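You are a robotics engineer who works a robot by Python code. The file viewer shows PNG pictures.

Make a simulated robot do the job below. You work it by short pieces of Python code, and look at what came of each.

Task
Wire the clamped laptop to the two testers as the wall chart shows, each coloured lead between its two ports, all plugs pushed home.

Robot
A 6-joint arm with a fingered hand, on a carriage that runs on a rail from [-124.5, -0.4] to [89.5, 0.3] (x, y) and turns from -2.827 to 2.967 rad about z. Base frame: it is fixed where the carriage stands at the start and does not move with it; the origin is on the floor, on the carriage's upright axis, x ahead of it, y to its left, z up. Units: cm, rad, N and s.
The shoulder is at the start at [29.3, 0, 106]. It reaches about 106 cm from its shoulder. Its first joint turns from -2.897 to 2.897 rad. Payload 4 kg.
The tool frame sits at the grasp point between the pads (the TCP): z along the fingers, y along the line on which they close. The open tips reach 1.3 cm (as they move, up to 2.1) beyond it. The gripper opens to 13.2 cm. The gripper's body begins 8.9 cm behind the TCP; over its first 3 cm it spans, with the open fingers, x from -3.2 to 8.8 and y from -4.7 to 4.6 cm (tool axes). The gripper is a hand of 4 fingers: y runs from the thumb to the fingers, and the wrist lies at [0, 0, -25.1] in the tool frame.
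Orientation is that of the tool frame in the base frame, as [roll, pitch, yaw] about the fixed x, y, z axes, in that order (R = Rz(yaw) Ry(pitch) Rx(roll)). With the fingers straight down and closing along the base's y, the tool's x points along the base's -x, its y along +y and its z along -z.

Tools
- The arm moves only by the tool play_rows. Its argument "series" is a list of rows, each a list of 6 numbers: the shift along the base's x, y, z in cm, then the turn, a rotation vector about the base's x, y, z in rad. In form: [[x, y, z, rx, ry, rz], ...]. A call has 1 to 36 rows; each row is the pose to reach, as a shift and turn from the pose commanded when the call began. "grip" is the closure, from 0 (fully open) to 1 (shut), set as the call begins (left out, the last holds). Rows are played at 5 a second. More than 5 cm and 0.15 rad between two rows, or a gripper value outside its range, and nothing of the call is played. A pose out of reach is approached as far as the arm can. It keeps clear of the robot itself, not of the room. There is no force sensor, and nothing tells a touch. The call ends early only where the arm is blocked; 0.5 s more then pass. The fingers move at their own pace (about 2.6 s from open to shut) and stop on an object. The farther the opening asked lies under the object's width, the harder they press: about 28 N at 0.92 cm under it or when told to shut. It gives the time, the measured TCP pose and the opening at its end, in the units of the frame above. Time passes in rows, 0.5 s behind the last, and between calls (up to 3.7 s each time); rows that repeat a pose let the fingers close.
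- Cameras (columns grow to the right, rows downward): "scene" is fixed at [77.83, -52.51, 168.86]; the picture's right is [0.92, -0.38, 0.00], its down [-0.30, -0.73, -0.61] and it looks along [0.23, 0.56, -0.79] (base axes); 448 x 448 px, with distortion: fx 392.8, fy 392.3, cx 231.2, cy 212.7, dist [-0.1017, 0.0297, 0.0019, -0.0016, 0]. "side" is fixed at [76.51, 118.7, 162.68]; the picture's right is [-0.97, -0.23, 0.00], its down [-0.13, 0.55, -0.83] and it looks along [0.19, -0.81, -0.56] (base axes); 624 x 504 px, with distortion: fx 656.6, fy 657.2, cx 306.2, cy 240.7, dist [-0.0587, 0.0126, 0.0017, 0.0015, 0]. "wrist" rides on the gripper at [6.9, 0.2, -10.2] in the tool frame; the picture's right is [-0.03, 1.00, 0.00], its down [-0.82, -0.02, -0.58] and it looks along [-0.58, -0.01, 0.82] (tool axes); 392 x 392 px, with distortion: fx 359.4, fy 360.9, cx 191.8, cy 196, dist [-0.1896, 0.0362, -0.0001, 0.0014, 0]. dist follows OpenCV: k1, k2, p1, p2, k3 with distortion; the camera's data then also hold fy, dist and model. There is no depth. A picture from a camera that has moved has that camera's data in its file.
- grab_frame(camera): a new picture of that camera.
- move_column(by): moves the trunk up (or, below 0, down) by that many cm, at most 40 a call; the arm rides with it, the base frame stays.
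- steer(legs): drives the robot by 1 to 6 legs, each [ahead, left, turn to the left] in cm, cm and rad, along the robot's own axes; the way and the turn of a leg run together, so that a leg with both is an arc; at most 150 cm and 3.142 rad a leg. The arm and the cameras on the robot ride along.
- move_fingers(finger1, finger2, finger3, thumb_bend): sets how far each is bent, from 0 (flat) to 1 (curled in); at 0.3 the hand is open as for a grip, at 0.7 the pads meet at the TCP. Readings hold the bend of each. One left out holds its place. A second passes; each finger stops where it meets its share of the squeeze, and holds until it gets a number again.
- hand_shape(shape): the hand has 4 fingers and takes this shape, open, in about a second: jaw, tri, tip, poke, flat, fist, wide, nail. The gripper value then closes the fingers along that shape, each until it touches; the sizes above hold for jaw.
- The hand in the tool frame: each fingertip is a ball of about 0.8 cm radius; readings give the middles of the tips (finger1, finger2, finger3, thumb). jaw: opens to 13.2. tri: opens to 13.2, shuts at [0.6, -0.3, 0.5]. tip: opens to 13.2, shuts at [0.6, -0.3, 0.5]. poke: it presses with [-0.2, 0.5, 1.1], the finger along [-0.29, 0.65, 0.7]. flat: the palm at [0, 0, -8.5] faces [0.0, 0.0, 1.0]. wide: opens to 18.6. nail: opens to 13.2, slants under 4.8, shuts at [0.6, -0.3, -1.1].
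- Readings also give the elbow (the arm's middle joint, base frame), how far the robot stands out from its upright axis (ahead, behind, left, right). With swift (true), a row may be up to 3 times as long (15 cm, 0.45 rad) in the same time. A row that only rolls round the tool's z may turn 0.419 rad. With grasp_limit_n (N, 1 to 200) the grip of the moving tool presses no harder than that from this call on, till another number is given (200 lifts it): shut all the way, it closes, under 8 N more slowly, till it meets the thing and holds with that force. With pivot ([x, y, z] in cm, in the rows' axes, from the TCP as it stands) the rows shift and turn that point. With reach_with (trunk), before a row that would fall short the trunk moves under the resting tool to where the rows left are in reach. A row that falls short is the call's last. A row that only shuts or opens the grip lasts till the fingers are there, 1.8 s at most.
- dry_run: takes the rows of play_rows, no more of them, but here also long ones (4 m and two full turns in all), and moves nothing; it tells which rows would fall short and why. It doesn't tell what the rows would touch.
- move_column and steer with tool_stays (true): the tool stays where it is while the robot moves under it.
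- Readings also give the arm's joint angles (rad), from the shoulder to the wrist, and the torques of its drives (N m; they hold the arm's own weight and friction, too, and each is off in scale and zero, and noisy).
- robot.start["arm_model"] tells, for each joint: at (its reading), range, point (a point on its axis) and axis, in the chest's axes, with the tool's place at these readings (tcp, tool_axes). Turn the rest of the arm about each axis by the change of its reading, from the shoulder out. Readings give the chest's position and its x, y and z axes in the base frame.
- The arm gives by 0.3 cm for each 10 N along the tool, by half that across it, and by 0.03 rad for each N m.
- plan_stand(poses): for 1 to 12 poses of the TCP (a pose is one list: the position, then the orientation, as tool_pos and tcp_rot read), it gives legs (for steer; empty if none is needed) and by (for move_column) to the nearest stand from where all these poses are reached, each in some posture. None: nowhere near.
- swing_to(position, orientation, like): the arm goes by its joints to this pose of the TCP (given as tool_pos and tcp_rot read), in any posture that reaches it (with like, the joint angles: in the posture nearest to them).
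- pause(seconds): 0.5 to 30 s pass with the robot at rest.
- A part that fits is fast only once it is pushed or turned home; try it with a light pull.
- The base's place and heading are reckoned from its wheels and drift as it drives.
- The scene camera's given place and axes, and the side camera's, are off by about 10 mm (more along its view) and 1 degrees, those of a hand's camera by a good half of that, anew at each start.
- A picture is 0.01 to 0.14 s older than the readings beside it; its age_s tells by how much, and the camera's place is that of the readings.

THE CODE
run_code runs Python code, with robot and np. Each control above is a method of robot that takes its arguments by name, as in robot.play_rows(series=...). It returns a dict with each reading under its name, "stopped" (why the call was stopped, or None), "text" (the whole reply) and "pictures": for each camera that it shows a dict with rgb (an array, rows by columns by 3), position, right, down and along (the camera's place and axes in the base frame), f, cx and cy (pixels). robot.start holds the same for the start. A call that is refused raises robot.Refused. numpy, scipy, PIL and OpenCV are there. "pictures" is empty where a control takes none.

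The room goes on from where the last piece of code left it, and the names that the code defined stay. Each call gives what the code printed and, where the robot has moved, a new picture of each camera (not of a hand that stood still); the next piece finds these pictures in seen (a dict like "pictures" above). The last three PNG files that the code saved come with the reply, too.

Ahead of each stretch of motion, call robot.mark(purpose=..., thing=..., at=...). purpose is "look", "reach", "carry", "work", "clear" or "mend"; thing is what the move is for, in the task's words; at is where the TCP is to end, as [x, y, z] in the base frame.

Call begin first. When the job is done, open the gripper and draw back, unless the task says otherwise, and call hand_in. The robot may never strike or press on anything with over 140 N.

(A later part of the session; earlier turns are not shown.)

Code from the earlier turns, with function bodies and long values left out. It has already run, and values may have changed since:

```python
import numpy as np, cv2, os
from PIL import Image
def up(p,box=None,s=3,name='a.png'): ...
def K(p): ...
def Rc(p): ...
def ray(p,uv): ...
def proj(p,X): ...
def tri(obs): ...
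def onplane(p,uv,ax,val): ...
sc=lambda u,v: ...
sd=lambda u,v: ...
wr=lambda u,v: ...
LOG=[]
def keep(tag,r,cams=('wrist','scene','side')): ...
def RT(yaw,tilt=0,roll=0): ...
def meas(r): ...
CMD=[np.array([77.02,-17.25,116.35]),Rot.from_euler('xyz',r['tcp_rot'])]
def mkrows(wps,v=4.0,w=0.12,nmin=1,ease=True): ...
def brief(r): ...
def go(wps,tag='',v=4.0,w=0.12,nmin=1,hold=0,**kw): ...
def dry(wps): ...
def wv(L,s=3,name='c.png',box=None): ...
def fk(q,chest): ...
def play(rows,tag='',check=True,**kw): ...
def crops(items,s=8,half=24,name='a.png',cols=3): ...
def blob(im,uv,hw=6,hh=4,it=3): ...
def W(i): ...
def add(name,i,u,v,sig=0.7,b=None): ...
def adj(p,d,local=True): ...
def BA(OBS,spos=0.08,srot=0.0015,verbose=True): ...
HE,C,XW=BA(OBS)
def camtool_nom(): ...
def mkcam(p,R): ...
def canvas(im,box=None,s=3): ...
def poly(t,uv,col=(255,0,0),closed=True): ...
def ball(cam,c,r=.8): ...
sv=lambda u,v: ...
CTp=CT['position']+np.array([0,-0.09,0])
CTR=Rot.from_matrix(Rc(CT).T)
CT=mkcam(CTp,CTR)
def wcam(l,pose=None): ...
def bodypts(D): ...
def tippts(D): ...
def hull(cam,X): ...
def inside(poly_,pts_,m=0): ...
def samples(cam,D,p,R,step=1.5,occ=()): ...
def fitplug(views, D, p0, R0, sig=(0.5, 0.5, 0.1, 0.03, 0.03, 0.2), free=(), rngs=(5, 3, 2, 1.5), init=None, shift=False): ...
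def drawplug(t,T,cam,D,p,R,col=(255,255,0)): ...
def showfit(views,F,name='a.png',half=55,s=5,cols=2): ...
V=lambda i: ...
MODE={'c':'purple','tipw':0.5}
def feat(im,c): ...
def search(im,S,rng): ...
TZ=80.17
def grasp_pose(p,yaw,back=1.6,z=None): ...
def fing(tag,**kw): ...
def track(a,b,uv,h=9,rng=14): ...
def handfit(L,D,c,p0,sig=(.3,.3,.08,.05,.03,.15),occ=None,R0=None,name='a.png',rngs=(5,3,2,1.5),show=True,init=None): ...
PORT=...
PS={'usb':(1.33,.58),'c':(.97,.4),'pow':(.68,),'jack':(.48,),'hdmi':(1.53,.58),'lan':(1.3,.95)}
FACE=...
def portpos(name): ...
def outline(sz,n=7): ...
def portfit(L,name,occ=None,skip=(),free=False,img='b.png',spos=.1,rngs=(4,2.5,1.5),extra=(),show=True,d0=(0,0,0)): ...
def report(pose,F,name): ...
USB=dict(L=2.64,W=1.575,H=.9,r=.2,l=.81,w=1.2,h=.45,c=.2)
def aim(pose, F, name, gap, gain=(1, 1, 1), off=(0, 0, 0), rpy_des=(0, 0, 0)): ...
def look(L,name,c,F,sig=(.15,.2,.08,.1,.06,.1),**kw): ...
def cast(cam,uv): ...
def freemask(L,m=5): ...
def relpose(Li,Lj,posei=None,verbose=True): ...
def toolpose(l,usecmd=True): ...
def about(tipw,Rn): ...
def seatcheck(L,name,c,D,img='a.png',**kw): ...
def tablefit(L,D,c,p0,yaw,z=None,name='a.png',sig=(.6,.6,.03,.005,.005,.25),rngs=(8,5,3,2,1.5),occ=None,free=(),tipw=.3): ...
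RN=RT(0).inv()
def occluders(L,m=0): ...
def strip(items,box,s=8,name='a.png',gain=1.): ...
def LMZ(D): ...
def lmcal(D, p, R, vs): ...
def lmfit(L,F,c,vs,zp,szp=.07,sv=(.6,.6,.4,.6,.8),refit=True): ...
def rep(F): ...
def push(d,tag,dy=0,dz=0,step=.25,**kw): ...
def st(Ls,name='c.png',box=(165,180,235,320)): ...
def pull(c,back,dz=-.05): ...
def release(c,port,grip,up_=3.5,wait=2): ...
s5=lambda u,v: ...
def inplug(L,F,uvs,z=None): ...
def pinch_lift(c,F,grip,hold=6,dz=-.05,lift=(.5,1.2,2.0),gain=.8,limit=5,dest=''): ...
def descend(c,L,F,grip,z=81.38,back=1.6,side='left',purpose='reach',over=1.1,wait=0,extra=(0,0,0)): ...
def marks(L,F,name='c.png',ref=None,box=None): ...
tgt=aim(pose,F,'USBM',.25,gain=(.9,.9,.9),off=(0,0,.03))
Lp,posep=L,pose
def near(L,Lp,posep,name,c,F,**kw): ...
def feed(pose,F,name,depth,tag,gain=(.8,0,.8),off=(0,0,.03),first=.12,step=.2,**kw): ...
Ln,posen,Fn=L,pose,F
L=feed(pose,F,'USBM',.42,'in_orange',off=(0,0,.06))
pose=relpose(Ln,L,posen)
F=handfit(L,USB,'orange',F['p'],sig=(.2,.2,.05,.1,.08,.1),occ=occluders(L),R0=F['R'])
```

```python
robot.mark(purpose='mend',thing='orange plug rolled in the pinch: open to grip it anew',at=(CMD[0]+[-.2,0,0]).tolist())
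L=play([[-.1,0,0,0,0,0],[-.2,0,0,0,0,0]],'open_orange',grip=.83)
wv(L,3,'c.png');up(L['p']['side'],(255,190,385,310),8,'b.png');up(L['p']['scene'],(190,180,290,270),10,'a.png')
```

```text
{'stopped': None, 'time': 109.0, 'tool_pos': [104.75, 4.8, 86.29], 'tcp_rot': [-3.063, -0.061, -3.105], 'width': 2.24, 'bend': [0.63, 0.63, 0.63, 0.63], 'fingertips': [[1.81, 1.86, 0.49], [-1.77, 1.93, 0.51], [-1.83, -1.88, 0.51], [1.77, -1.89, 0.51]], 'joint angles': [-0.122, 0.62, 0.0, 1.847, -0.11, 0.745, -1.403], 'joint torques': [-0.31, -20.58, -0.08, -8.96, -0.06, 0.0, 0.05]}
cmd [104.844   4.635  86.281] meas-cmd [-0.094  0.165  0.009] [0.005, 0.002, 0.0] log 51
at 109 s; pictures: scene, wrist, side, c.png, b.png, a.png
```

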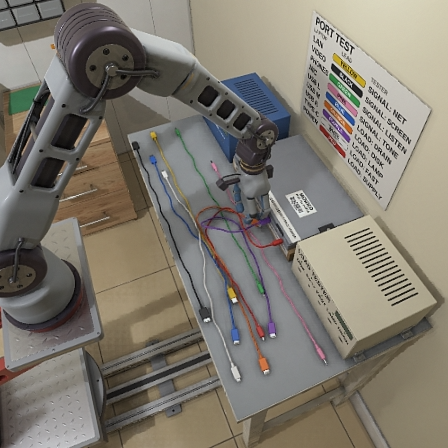

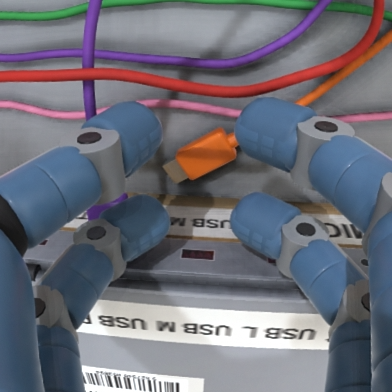

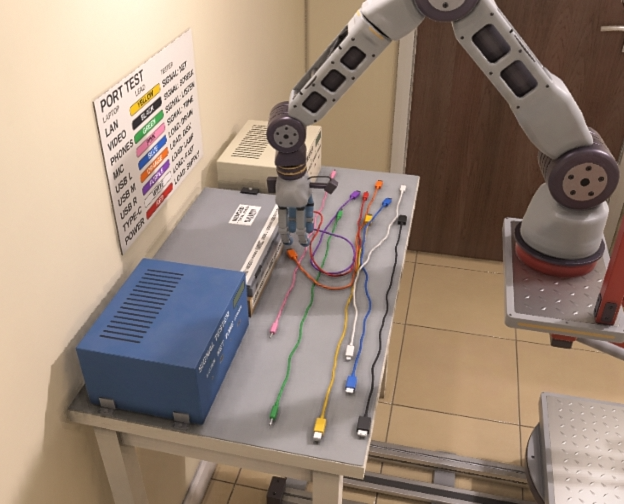

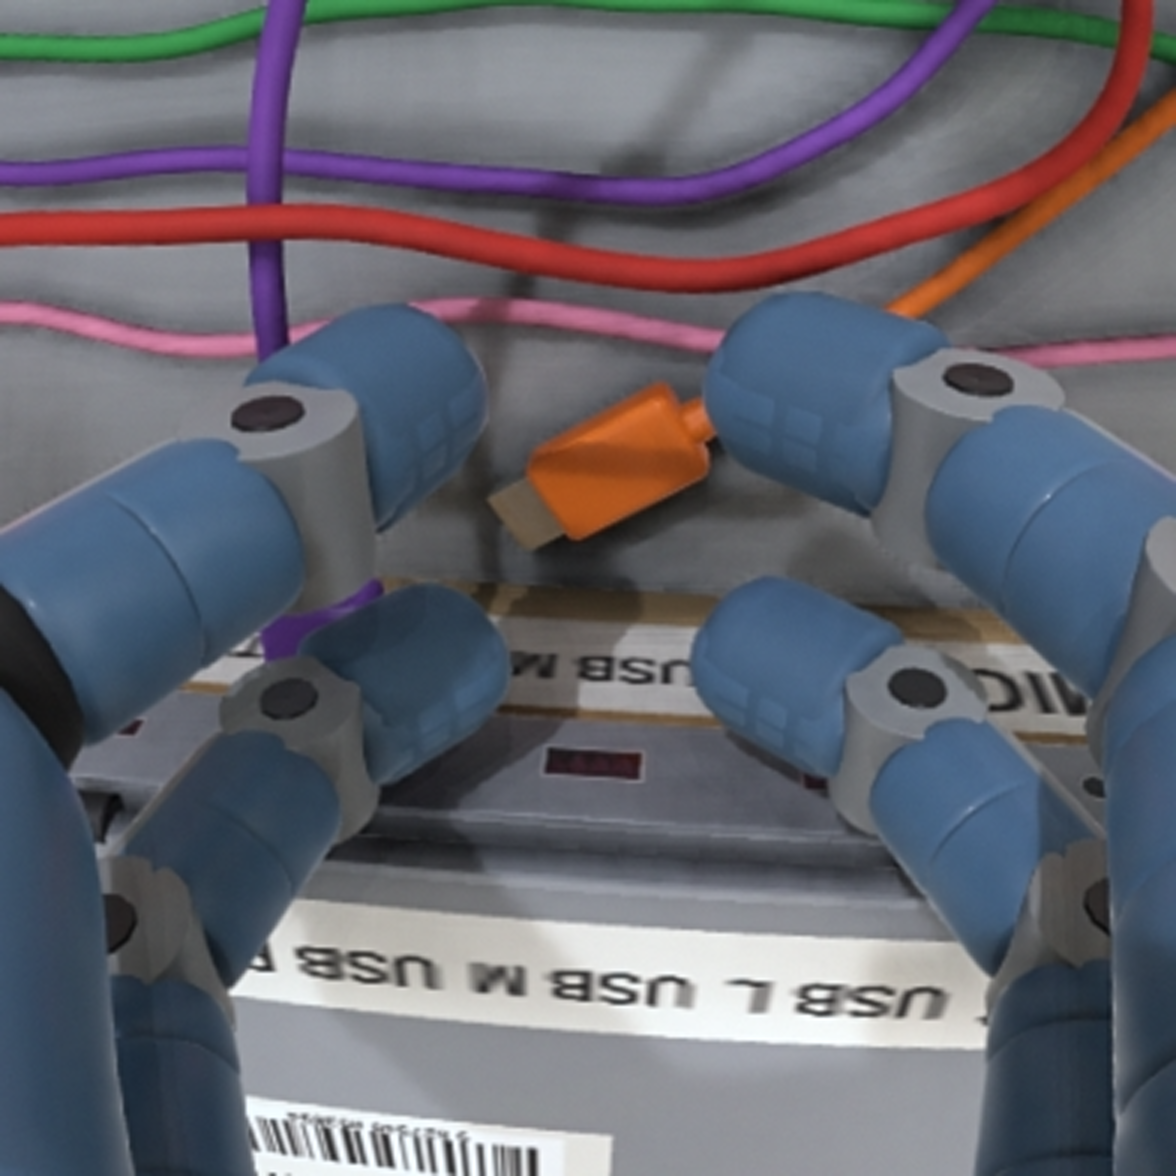

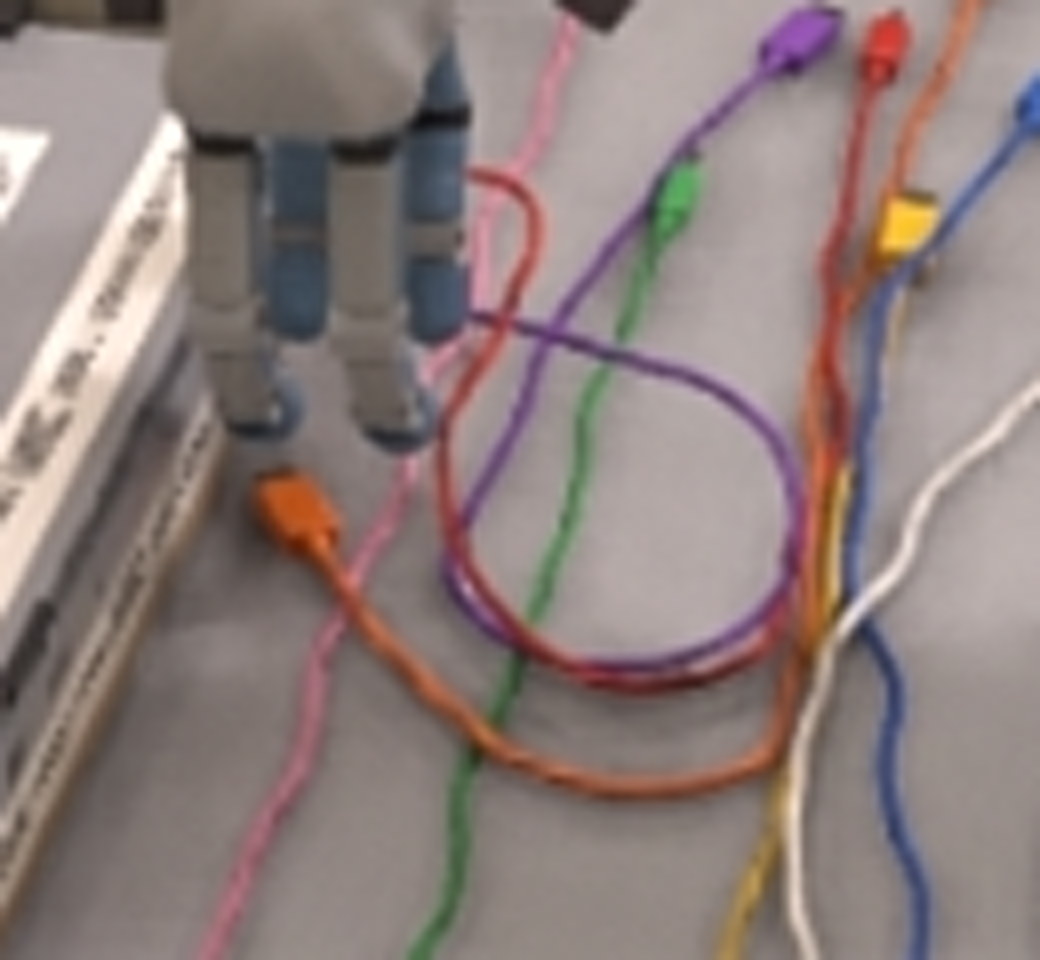

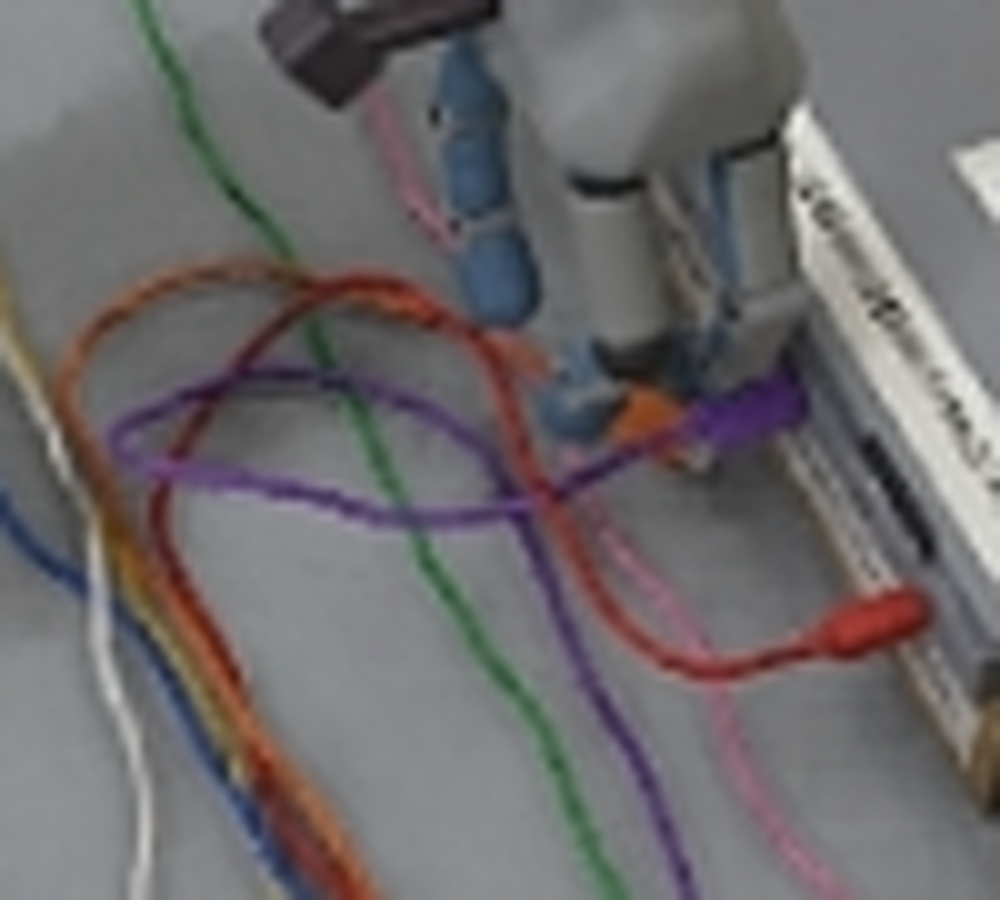

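```python
print(PORT,PS,FACE,RN,CTp,CTR.as_matrix())
print(robot.start['text'] if 'text' in robot.start else robot.start.keys())
```

```text
{'DISK': array([108.721, -14.996,  85.279]), 'SUPPLY': array([108.778, -19.612,  85.257]), 'FAST': array([108.89 , -24.238,  85.163]), 'LAMP': array([108.748, -28.833,  85.301]), 'DRAIN': array([108.765, -33.45 ,  85.278]), 'POWER': array([108.731,  -6.08 ,  85.264]), 'TYPEC': array([108.717,  -2.462,  85.261]), 'USBR': array([108.731,   1.13 ,  85.249]), 'USBM': array([108.726,   4.734,  85.232]), 'USBL': array([108.752,   8.379,  85.211]), 'MIC': array([108.976,  12.045,  85.072]), 'PHONES': array([108.775,  15.617,  85.183]), 'TONE': array([108.506,  38.625,  85.367]), 'LISTEN': array([108.502,  47.82 ,  85.333])} {'usb': (1.31, 0.56), 'c': (0.94, 0.38), 'pow': (0.64,), 'jack': (0.48,), 'hdmi': (1.53, 0.58), 'lan': (1.3, 0.95)} {'lap': {'x': 108.73, 'z': 85.24, 'y0': -6.05, 'dy': 3.6, 'names': ['POWER', 'TYPEC', 'USBR', 'USBM', 'USBL', 'MIC', 'PHONES', 'VIDEO', 'LAN'], 'types': ['pow', 'c', 'usb', 'usb', 'usb', 'jack', 'jack', 'hdmi', 'lan']}, 'load': {'x': 108.75, 'z': 85.26, 'y0': -33.42, 'dy': 4.6, 'names': ['DRAIN', 'LAMP', 'FAST', 'SUPPLY', 'DISK'], 'types': ['usb', 'usb', 'c', 'pow', 'usb']}, 'sig': {'x': 108.6, 'z': 85.3, 'y0': 34.02, 'dy': 4.6, 'names': ['SCREEN', 'TONE', 'NET', 'LISTEN'], 'types': ['hdmi', 'jack', 'lan', 'jack']}} Rotation.from_matrix(array([[-1.,  0.,  0.],
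                            [ 0.,  1.,  0.],
                            [ 0.,  0., -1.]])) [  6.68   -0.117 -10.102] [[-0.022 -0.817 -0.576]
 [ 1.    -0.019 -0.011]
 [-0.002 -0.576  0.817]]
time: 0.0
tool_pos: [53.98, -17.41, 116.34]
tcp_rot: [3.142, 0.001, 3.141]
width: 13.19
shape: jaw
bend: [0.3, 0.3, 0.3, 0.3]
fingertips: [[1.82, 7.33, 0.52], [-1.89, 7.46, 0.43], [-1.73, -7.36, 0.53], [1.73, -7.39, 0.49]]
joint angles: [0.613, -0.26, 0.0, 2.11, 0.0, 1.292, -2.183]
joint torques: [-0.17, -3.98, -0.03, -12.96, 0.04, -0.03, 0.02]
elbow: [23.28, 4.28, 147.84]
trunk travel left (down, up): [-37.5, 25.3]
robot x, y, heading: [0.06, 0.22, 0.001]
stands out: [112.6, 147.5, 24.8, 25.7]
chest position: [29.27, -0.04, 106.08]
chest axes: [[1.0, 0.0, 0.0], [0.0, 1.0, 0.0], [0.0, 0.0, 1.0]]
at 109 s; pictures: none, as the robot has not moved
```

```python
Image.fromarray(L['p']['wrist']['rgb']).resize((1176,1176),Image.BICUBIC).save('a.png')
Image.fromarray(L['p']['scene']['rgb']).resize((1344,1344),Image.BICUBIC).save('b.png')
Image.fromarray(L['p']['side']['rgb']).resize((1248,1008),Image.BICUBIC).save('c.png')
print(L['r']['text'])
```

```text
time: 109.0
tool_pos: [104.75, 4.8, 86.29]
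tcp_rot: [-3.063, -0.061, -3.105]
width: 2.24
shape: jaw
bend: [0.63, 0.63, 0.63, 0.63]
fingertips: [[1.81, 1.86, 0.49], [-1.77, 1.93, 0.51], [-1.83, -1.88, 0.51], [1.77, -1.89, 0.51]]
joint angles: [-0.122, 0.62, 0.0, 1.847, -0.11, 0.745, -1.403]
joint torques: [-0.31, -20.58, -0.08, -8.96, -0.06, 0.0, 0.05]
elbow: [79.98, 3.43, 138.15]
joints allow a turn about the tool's z of: [4.363, -1.571]
trunk travel left (down, up): [-37.5, 25.3]
robot x, y, heading: [23.04, 0.03, -0.002]
stands out: [89.7, 170.4, 24.8, 23.8]
chest position: [52.19, 0.11, 105.93]
chest axes: [[1.0, 0.0001, 0.0], [-0.0001, 1.0, 0.0], [0.0, 0.0, 1.0]]
at 109 s; pictures: a.png, b.png, c.png
```

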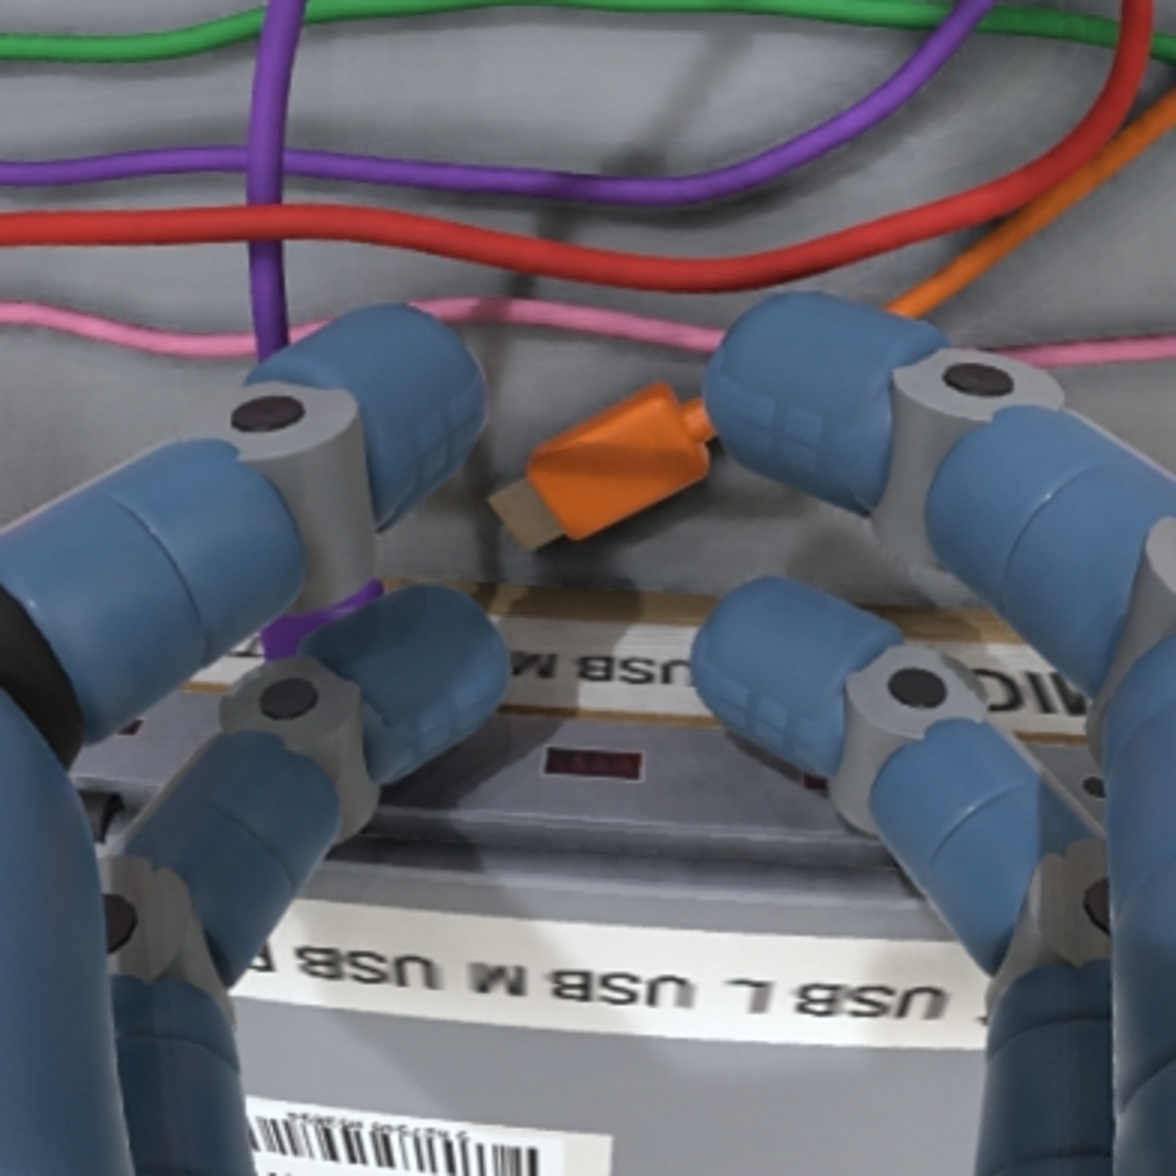

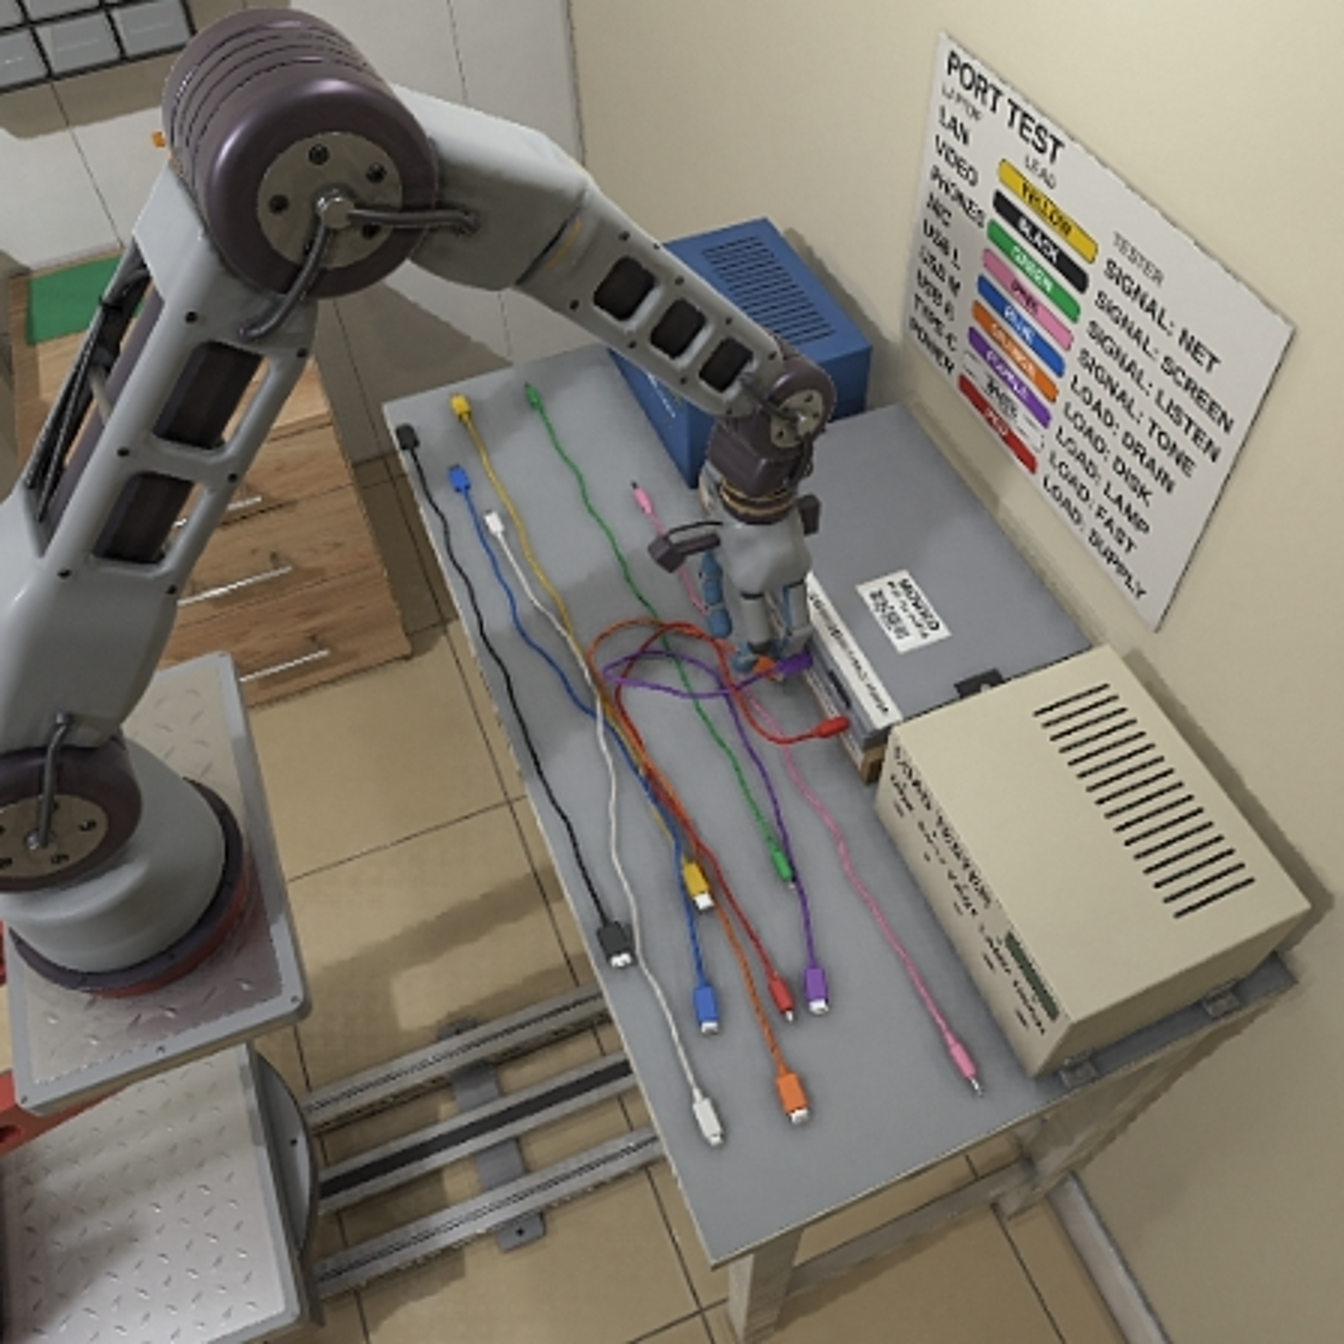

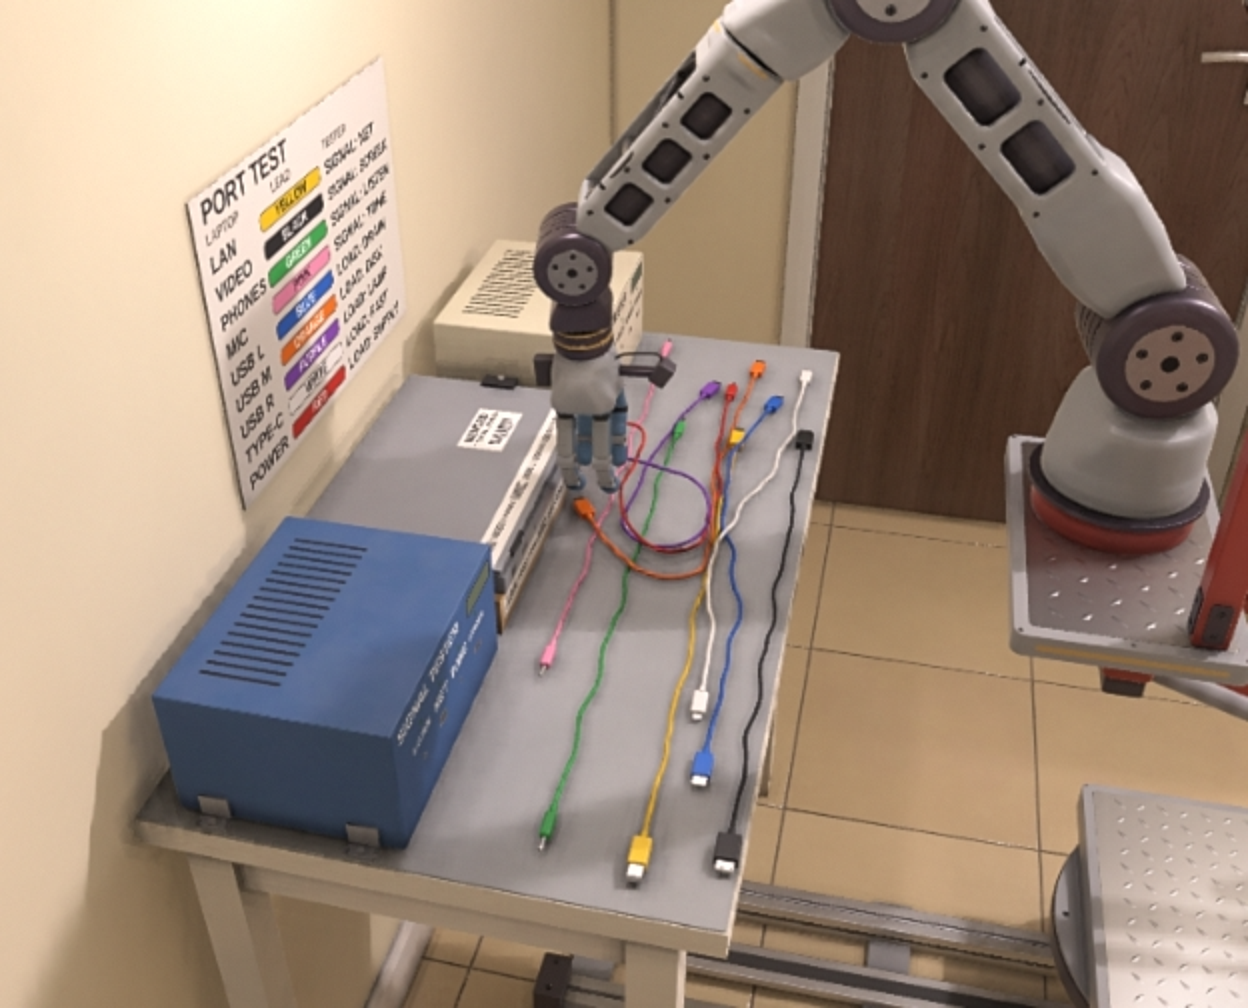

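```python
cam=wcam(L)
pf=onplane(cam,wr(548,500),2,TZ+.6);pr=onplane(cam,wr(690,425),2,TZ+.6);print(pf,pr,np.arctan2(*(pf-pr)[[1,0]]))
Fo=tablefit(L,USB,'orange',pf,np.arctan2(*(pf-pr)[[1,0]]),sig=(.6,.6,.15,.2,.15,.25))
for uv in [(270,345),(500,308),(700,335),(1050,352),(900,310),(1050,205),(1170,110)]:
    print(uv,onplane(cam,wr(*uv),2,TZ+.2))
print([ (i,l['tag']) for i,l in enumerate(LOG)])
```

```text
[106.95    3.656  80.77 ] [105.478   5.914  80.77 ] -0.9927962620004701
{'L': 2.64, 'W': 1.575, 'H': 0.9, 'r': 0.2, 'l': 0.81, 'w': 1.2, 'h': 0.45, 'c': 0.2} p [106.97    3.653  80.695] rpy [-0.029 -0.048 -1.008] sd [0.03  0.033 0.089 0.095 0.061 0.025] rms 0.27
(270, 345) [104.546  -1.008  80.37 ]
(500, 308) [103.823   2.835  80.37 ]
(700, 335) [104.118   5.983  80.37 ]
(1050, 352) [104.     11.555  80.37 ]
(900, 310) [103.516   9.043  80.37 ]
(1050, 205) [101.707  11.083  80.37 ]
(1170, 110) [100.115  12.655  80.37 ]
[(0, 'start'), (1, 'drive'), (2, 'view_laptop'), (3, 'view_signal'), (4, 'hover_purple'), (5, 'back'), (6, 'jaw_open'), (7, 'jaw_pre'), (8, 'down_purple'), (9, 'touch_purple'), (10, 'pinch_purple'), (11, 'pinch_purple2'), (12, 'open_purple'), (13, 'pinch_purple3'), (14, 'lift_purple'), (15, 'pre_purple'), (16, 'near_purple'), (17, 'in1_purple'), (18, 'in2_purple'), (19, 'in3_purple'), (20, 'in4_purple'), (21, 'open_purple2'), (22, 'regrip_purple'), (23, 'pinch_purple4'), (24, 'in5_purple'), (25, 'in6_purple'), (26, 'in7_purple'), (27, 'in8_purple'), (28, 'in9_purple'), (29, 'in10_purple'), (30, 'pull_purple'), (31, 'off_purple'), (32, 'hover_white'), (33, 'down_red'), (34, 'pinch_red'), (35, 'lift_red'), (36, 'pre_red'), (37, 'near_red'), (38, 'in_red'), (39, 'home_red'), (40, 'pull_red'), (41, 'off_red'), (42, 'hover_orange'), (43, 'down_orange'), (44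, 'lift_orange'), (45, 'firm_orange'), (46, 'down_orange'), (47, 'lift_orange'), (48, 'pre_orange'), (49, 'near_orange'), (50, 'in_orange'), (51, 'open_orange')]
at 109 s; pictures: a.png
```

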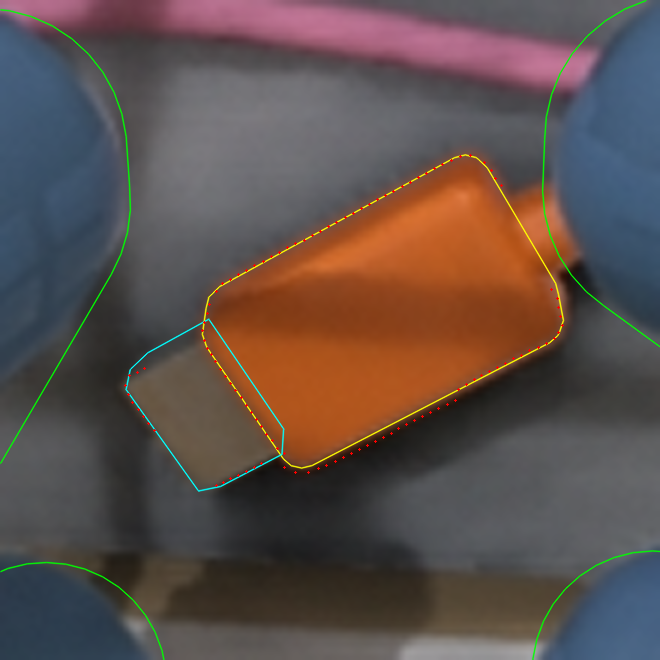

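```python
for i in [4,5,8,9,13,14,23,29,32,33,34,35,36,38,39,40,41,43,44,45,47,48,49,50]:
    r=LOG[i]['r'];print(i,LOG[i]['tag'],r['shape'],r['width'],r['bend'],r['fingertips'],r['tool_pos'])
ims=[cv2.resize(W(i)['rgb'][60:330,60:330],None,fx=2.6,fy=2.6,interpolation=cv2.INTER_CUBIC) for i in (33,35,36,39)]
Image.fromarray(np.vstack([np.hstack(ims[:2]),np.hstack(ims[2:])])).save('a.png')
ims=[cv2.resize(W(i)['rgb'][60:330,60:330],None,fx=2.6,fy=2.6,interpolation=cv2.INTER_CUBIC) for i in (44,47,49,50)]
Image.fromarray(np.vstack([np.hstack(ims[:2]),np.hstack(ims[2:])])).save('b.png')
```

```text
4 hover_purple nail 2.94 [0.65, 0.65, 0.68, 0.51] [[1.82, 2.38, -1.1], [-1.81, 2.3, -1.1], [-1.96, -1.97, -1.1], [1.72, -2.31, -1.05]] [102.07, 36.8, 85.14]
5 back nail 3.18 [0.65, 0.65, 0.65, 0.5] [[1.82, 2.38, -1.1], [-1.81, 2.3, -1.1], [-1.79, -2.41, -1.13], [1.8, -2.32, -1.12]] [99.98, 36.66, 85.54]
8 down_purple jaw 2.88 [0.61, 0.61, 0.61, 0.62] [[1.85, 2.21, 0.49], [-1.83, 2.15, 0.45], [-1.78, -2.29, 0.52], [1.79, -2.15, 0.53]] [102.06, 36.13, 81.31]
9 touch_purple jaw 2.88 [0.61, 0.61, 0.62, 0.62] [[1.85, 2.21, 0.49], [-1.83, 2.15, 0.45], [-1.78, -2.29, 0.52], [1.79, -2.15, 0.53]] [102.1, 36.13, 81.28]
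13 pinch_purple3 jaw 1.02 [0.67, 0.66, 0.66, 0.67] [[1.8, 1.32, 0.49], [-1.85, 1.43, 0.61], [-1.9, -1.48, 0.63], [1.87, -1.29, 0.45]] [102.04, 36.09, 81.52]
14 lift_purple jaw 1.13 [0.67, 0.66, 0.66, 0.67] [[1.8, 1.32, 0.49], [-1.76, 1.37, 0.49], [-1.85, -1.47, 0.6], [1.87, -1.29, 0.45]] [101.47, 35.09, 85.44]
23 pinch_purple4 fingers 2.66 [0.62, 0.66, 0.66, 0.62] [[1.87, 2.07, 0.51], [-1.75, 1.43, 0.61], [-1.78, -1.35, 0.58], [1.79, -2.07, 0.52]] [104.64, 2.0, 85.25]
29 in10_purple jaw 0.0 [0.7, 0.67, 0.69, 0.7] [[1.79, 0.79, 0.59], [-1.76, 1.3, 0.48], [-1.78, -1.12, 0.58], [1.8, -0.6, 0.57]] [106.04, 0.98, 85.95]
32 hover_white nail 2.35 [0.68, 0.68, 0.68, 0.52] [[1.87, 1.97, -1.12], [-1.86, 1.96, -1.1], [-1.84, -1.96, -1.08], [1.77, -2.06, -1.05]] [88.75, 29.7, 83.95]
33 down_red nail 2.35 [0.68, 0.68, 0.68, 0.52] [[1.87, 1.97, -1.12], [-1.86, 1.96, -1.1], [-1.84, -1.96, -1.08], [1.77, -2.06, -1.05]] [95.19, 36.57, 79.96]
34 pinch_red nail 0.48 [0.75, 0.73, 0.72, 0.87] [[1.73, 0.77, -1.25], [-1.79, 1.16, -0.99], [-1.78, -1.09, -0.99], [1.84, -0.89, -1.21]] [95.05, 36.48, 79.84]
35 lift_red nail 0.57 [0.73, 0.73, 0.73, 0.59] [[1.82, 1.06, -1.04], [-1.77, 1.22, -1.11], [-1.78, -1.09, -0.99], [1.78, -1.04, -1.15]] [94.96, 35.7, 83.57]
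36 pre_red nail 0.0 [0.75, 0.73, 0.73, 0.63] [[1.84, 0.67, -1.0], [-1.78, 1.12, -1.06], [-1.77, -1.11, -1.0], [1.74, -0.51, -0.89]] [103.24, -6.12, 84.45]
38 in_red nail 0.0 [0.75, 0.73, 0.73, 0.63] [[1.84, 0.67, -1.0], [-1.78, 1.12, -1.06], [-1.77, -1.11, -1.0], [1.74, -0.51, -0.89]] [104.97, -5.94, 84.41]
39 home_red nail 0.0 [0.75, 0.73, 0.73, 0.63] [[1.84, 0.67, -1.0], [-1.78, 1.12, -1.06], [-1.8, -1.19, -1.11], [1.74, -0.51, -0.89]] [105.5, -6.05, 84.33]
40 pull_red nail 0.0 [0.75, 0.73, 0.73, 0.63] [[1.84, 0.67, -1.0], [-1.78, 1.12, -1.06], [-1.8, -1.19, -1.11], [1.74, -0.51, -0.89]] [105.38, -5.99, 84.52]
41 off_red nail 2.19 [0.69, 0.69, 0.69, 0.54] [[1.78, 1.98, -1.08], [-1.75, 1.94, -1.11], [-1.84, -1.87, -1.11], [1.75, -1.92, -1.09]] [103.89, -5.96, 88.96]
43 down_orange jaw 1.96 [0.64, 0.64, 0.64, 0.64] [[1.74, 1.73, 0.45], [-1.87, 1.76, 0.5], [-1.84, -1.85, 0.51], [1.85, -1.77, 0.49]] [95.63, 29.48, 81.46]
44 lift_orange jaw 0.99 [0.67, 0.66, 0.66, 0.67] [[1.89, 1.35, 0.46], [-1.81, 1.55, 0.59], [-1.78, -1.38, 0.65], [1.75, -1.37, 0.45]] [95.89, 29.42, 83.27]
45 firm_orange jaw 0.65 [0.69, 0.69, 0.69, 0.68] [[1.78, 1.13, 0.51], [-1.91, 0.96, 0.51], [-1.76, -1.12, 0.56], [1.83, -1.07, 0.52]] [95.8, 29.12, 84.54]
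47 lift_orange jaw 1.03 [0.67, 0.66, 0.66, 0.67] [[1.75, 1.33, 0.44], [-1.88, 1.54, 0.66], [-1.76, -1.42, 0.67], [1.75, -1.26, 0.57]] [95.76, 29.66, 83.5]
48 pre_orange jaw 1.13 [0.67, 0.67, 0.66, 0.67] [[1.75, 1.33, 0.44], [-1.81, 1.39, 0.44], [-1.75, -1.35, 0.54], [1.75, -1.26, 0.57]] [103.6, 4.69, 86.27]
49 near_orange jaw 1.07 [0.67, 0.67, 0.67, 0.67] [[1.75, 1.33, 0.44], [-1.81, 1.39, 0.44], [-1.72, -1.37, 0.63], [1.75, -1.26, 0.57]] [104.34, 4.7, 86.33]
50 in_orange jaw 0.98 [0.67, 0.68, 0.68, 0.67] [[1.75, 1.33, 0.44], [-1.76, 1.07, 0.51], [-1.83, -1.09, 0.47], [1.75, -1.26, 0.57]] [104.89, 4.75, 86.34]
at 109 s; pictures: a.png, b.png
```

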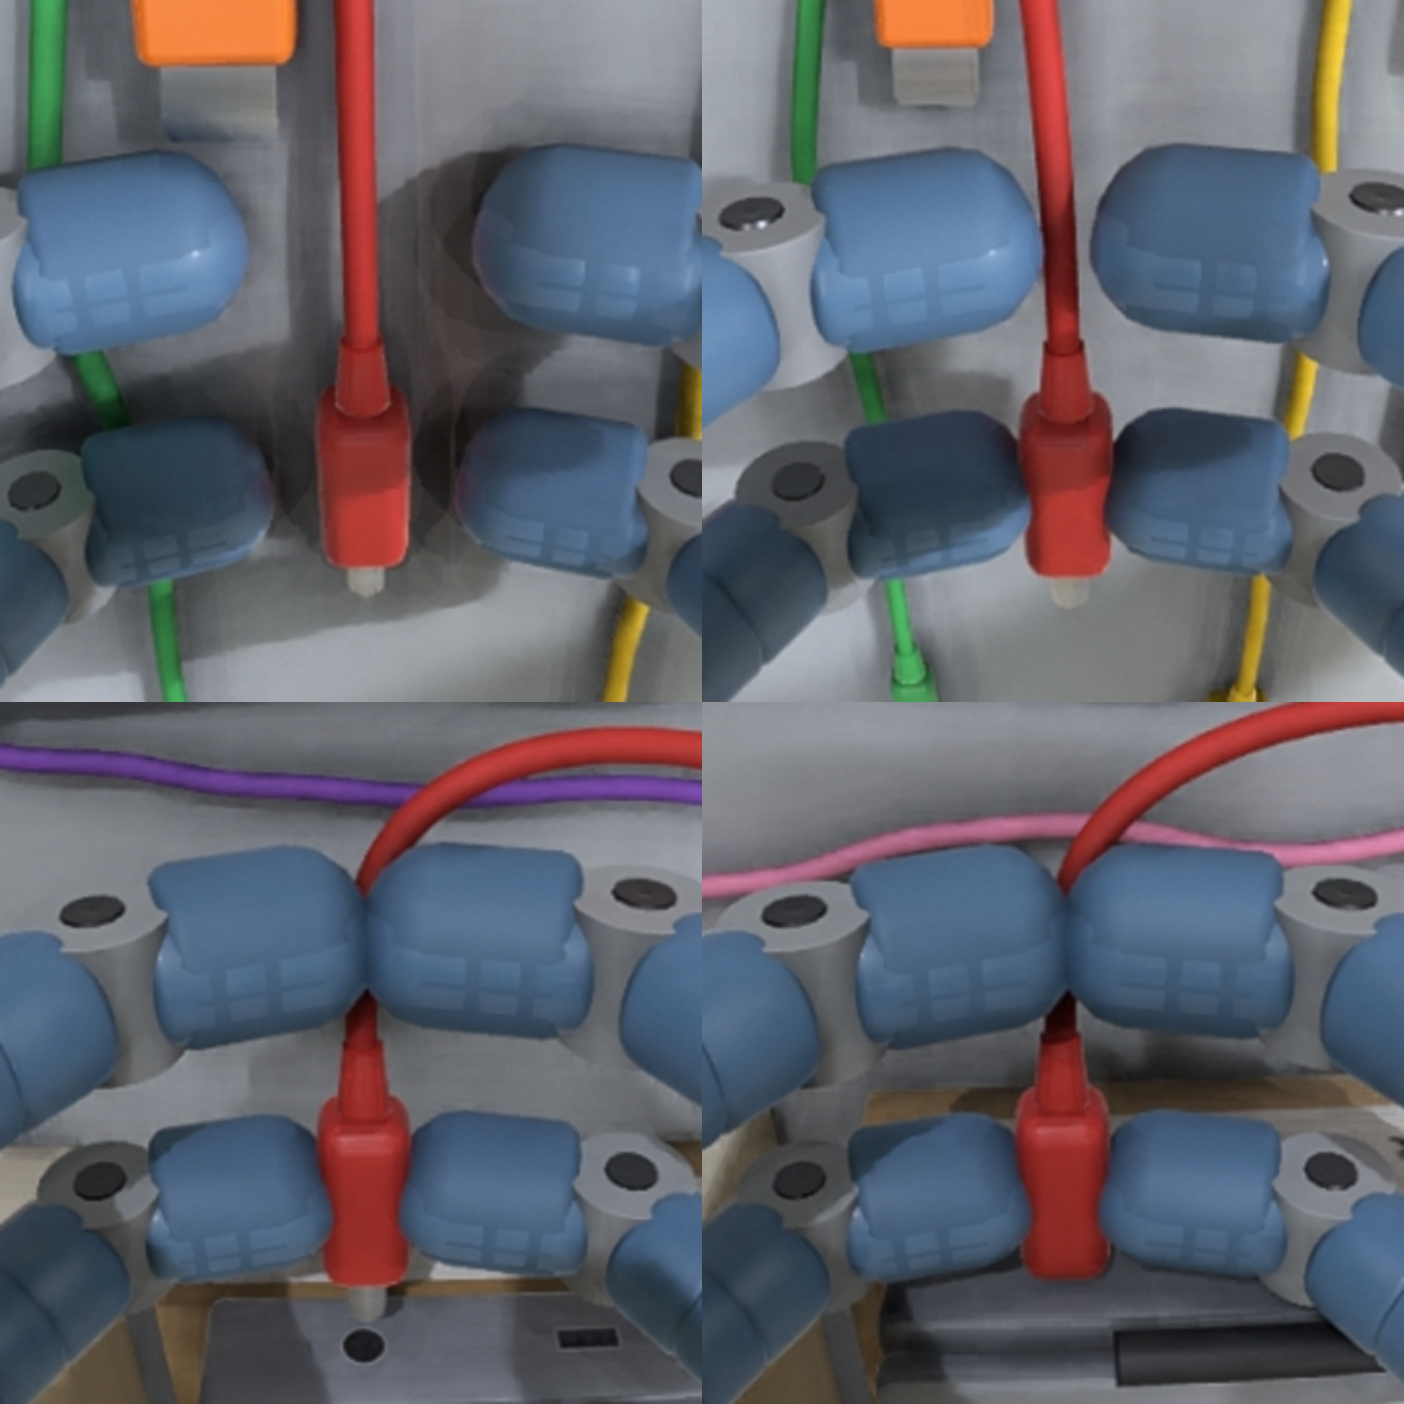

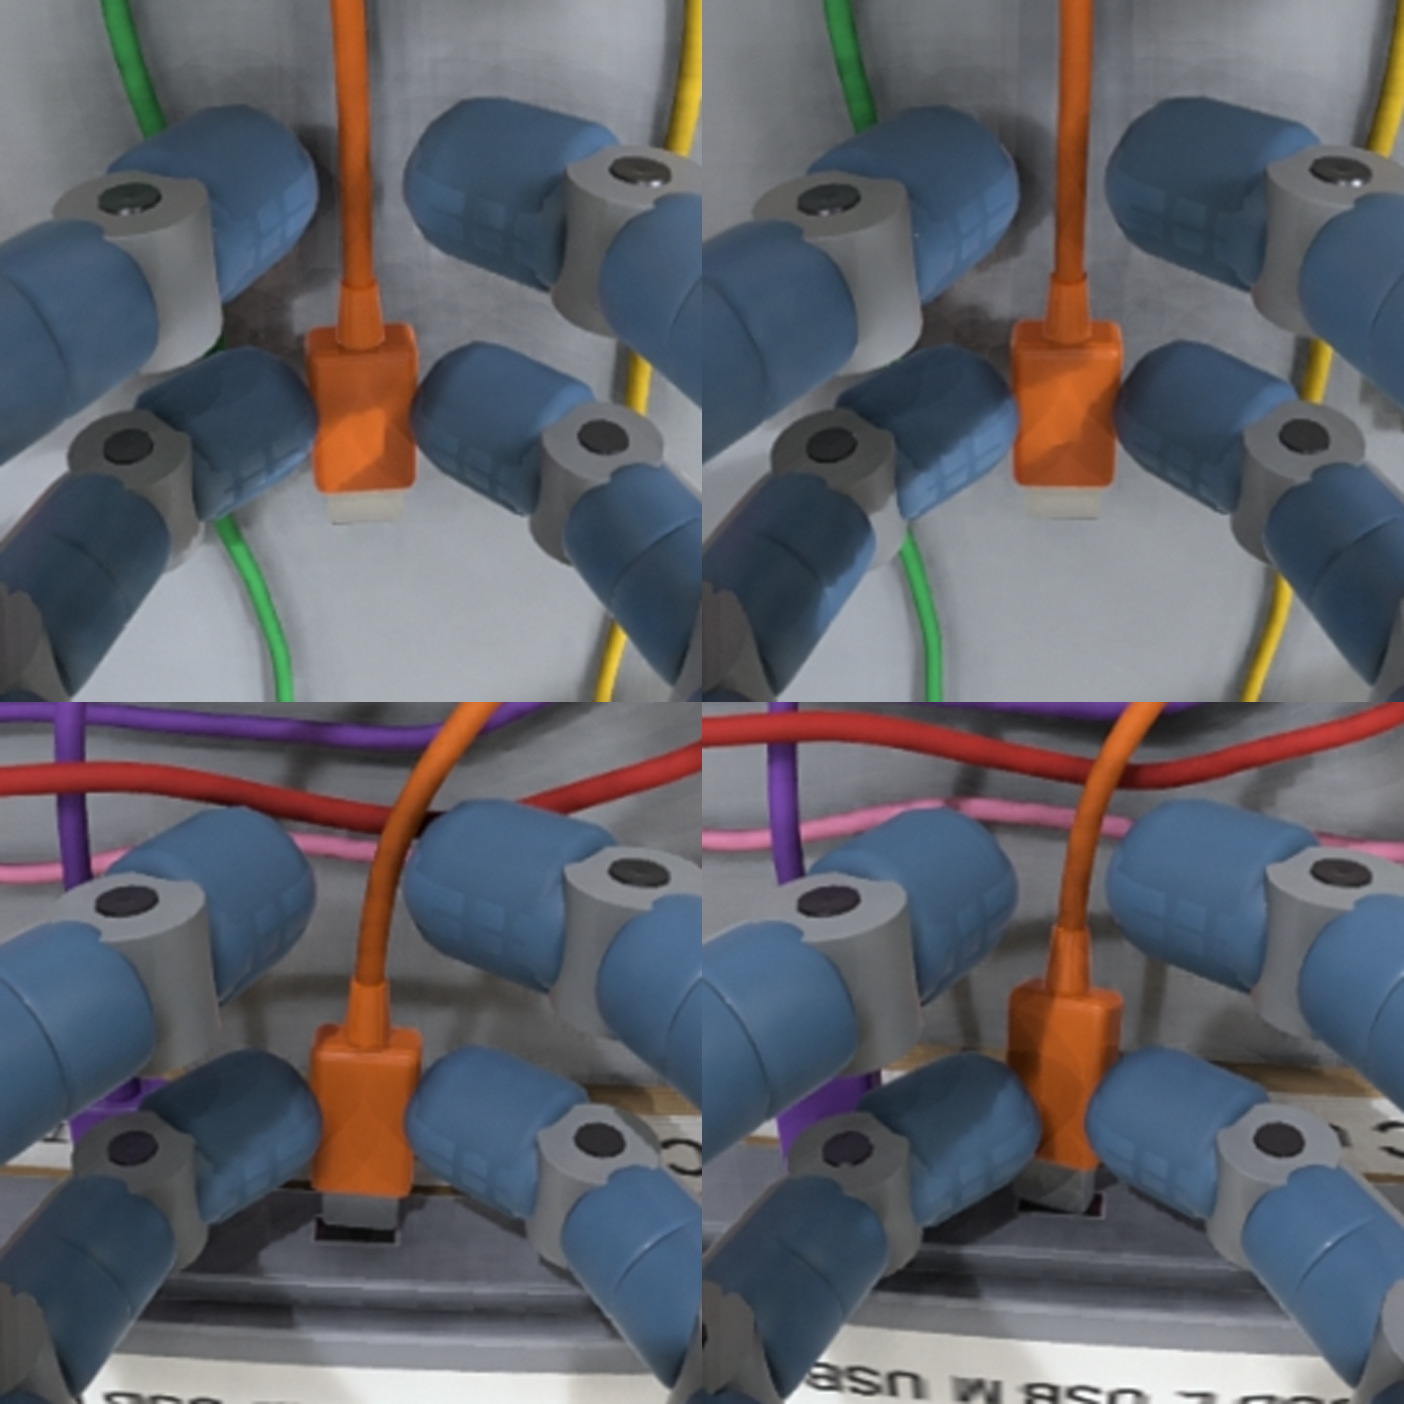

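```python
def avgpic(cam,n=6):
    return np.mean([robot.grab_frame(camera=cam)['pictures'][cam]['rgb'].astype(np.float32) for _ in range(n)],0).astype(np.uint8)
def ortho(im,cam,z=TZ+.2,xr=(80,112),yr=(-40,56),s=14):
    # top view: +y to the left, +x up
    ys=np.arange(yr[1],yr[0],-1/s);xs=np.arange(xr[1],xr[0],-1/s);Y,X=np.meshgrid(ys,xs)
    uv=proj(cam,np.stack([X.ravel(),Y.ravel(),np.full(X.size,z)],1)).astype(np.float32).reshape(*X.shape,2)
    t=cv2.remap(im,uv[...,0],uv[...,1],cv2.INTER_CUBIC)
    for y in range(int(np.ceil(yr[0]/5))*5,int(yr[1])+1,5):
        u=int((yr[1]-y)*s);cv2.line(t,(u,0),(u,10),(255,255,0),1);cv2.putText(t,str(y),(u-8,22),0,.45,(255,255,0),1)
    for x in range(int(np.ceil(xr[0]/5))*5,int(xr[1])+1,5):
        v=int((xr[1]-x)*s);cv2.line(t,(0,v),(10,v),(255,255,0),1);cv2.putText(t,str(x),(12,v+4),0,.45,(255,255,0),1)
        for y in range(int(np.ceil(yr[0]/5))*5,int(yr[1])+1,5): cv2.circle(t,(int((yr[1]-y)*s),v),1,(255,255,255),-1)
    return t
def topview(L,name='a.png',**kw):
    Image.fromarray(np.vstack([ortho(L['p'][c]['rgb'],C[c],**kw) for c in('scene','side')])).save(name)
topview(L,s=15)
up(L['p']['scene'],(185,185,295,275),10,'b.png');up(L['p']['side'],(270,195,380,305),9,'c.png')
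```

```text
at 109 s; pictures: a.png, b.png, c.png
```

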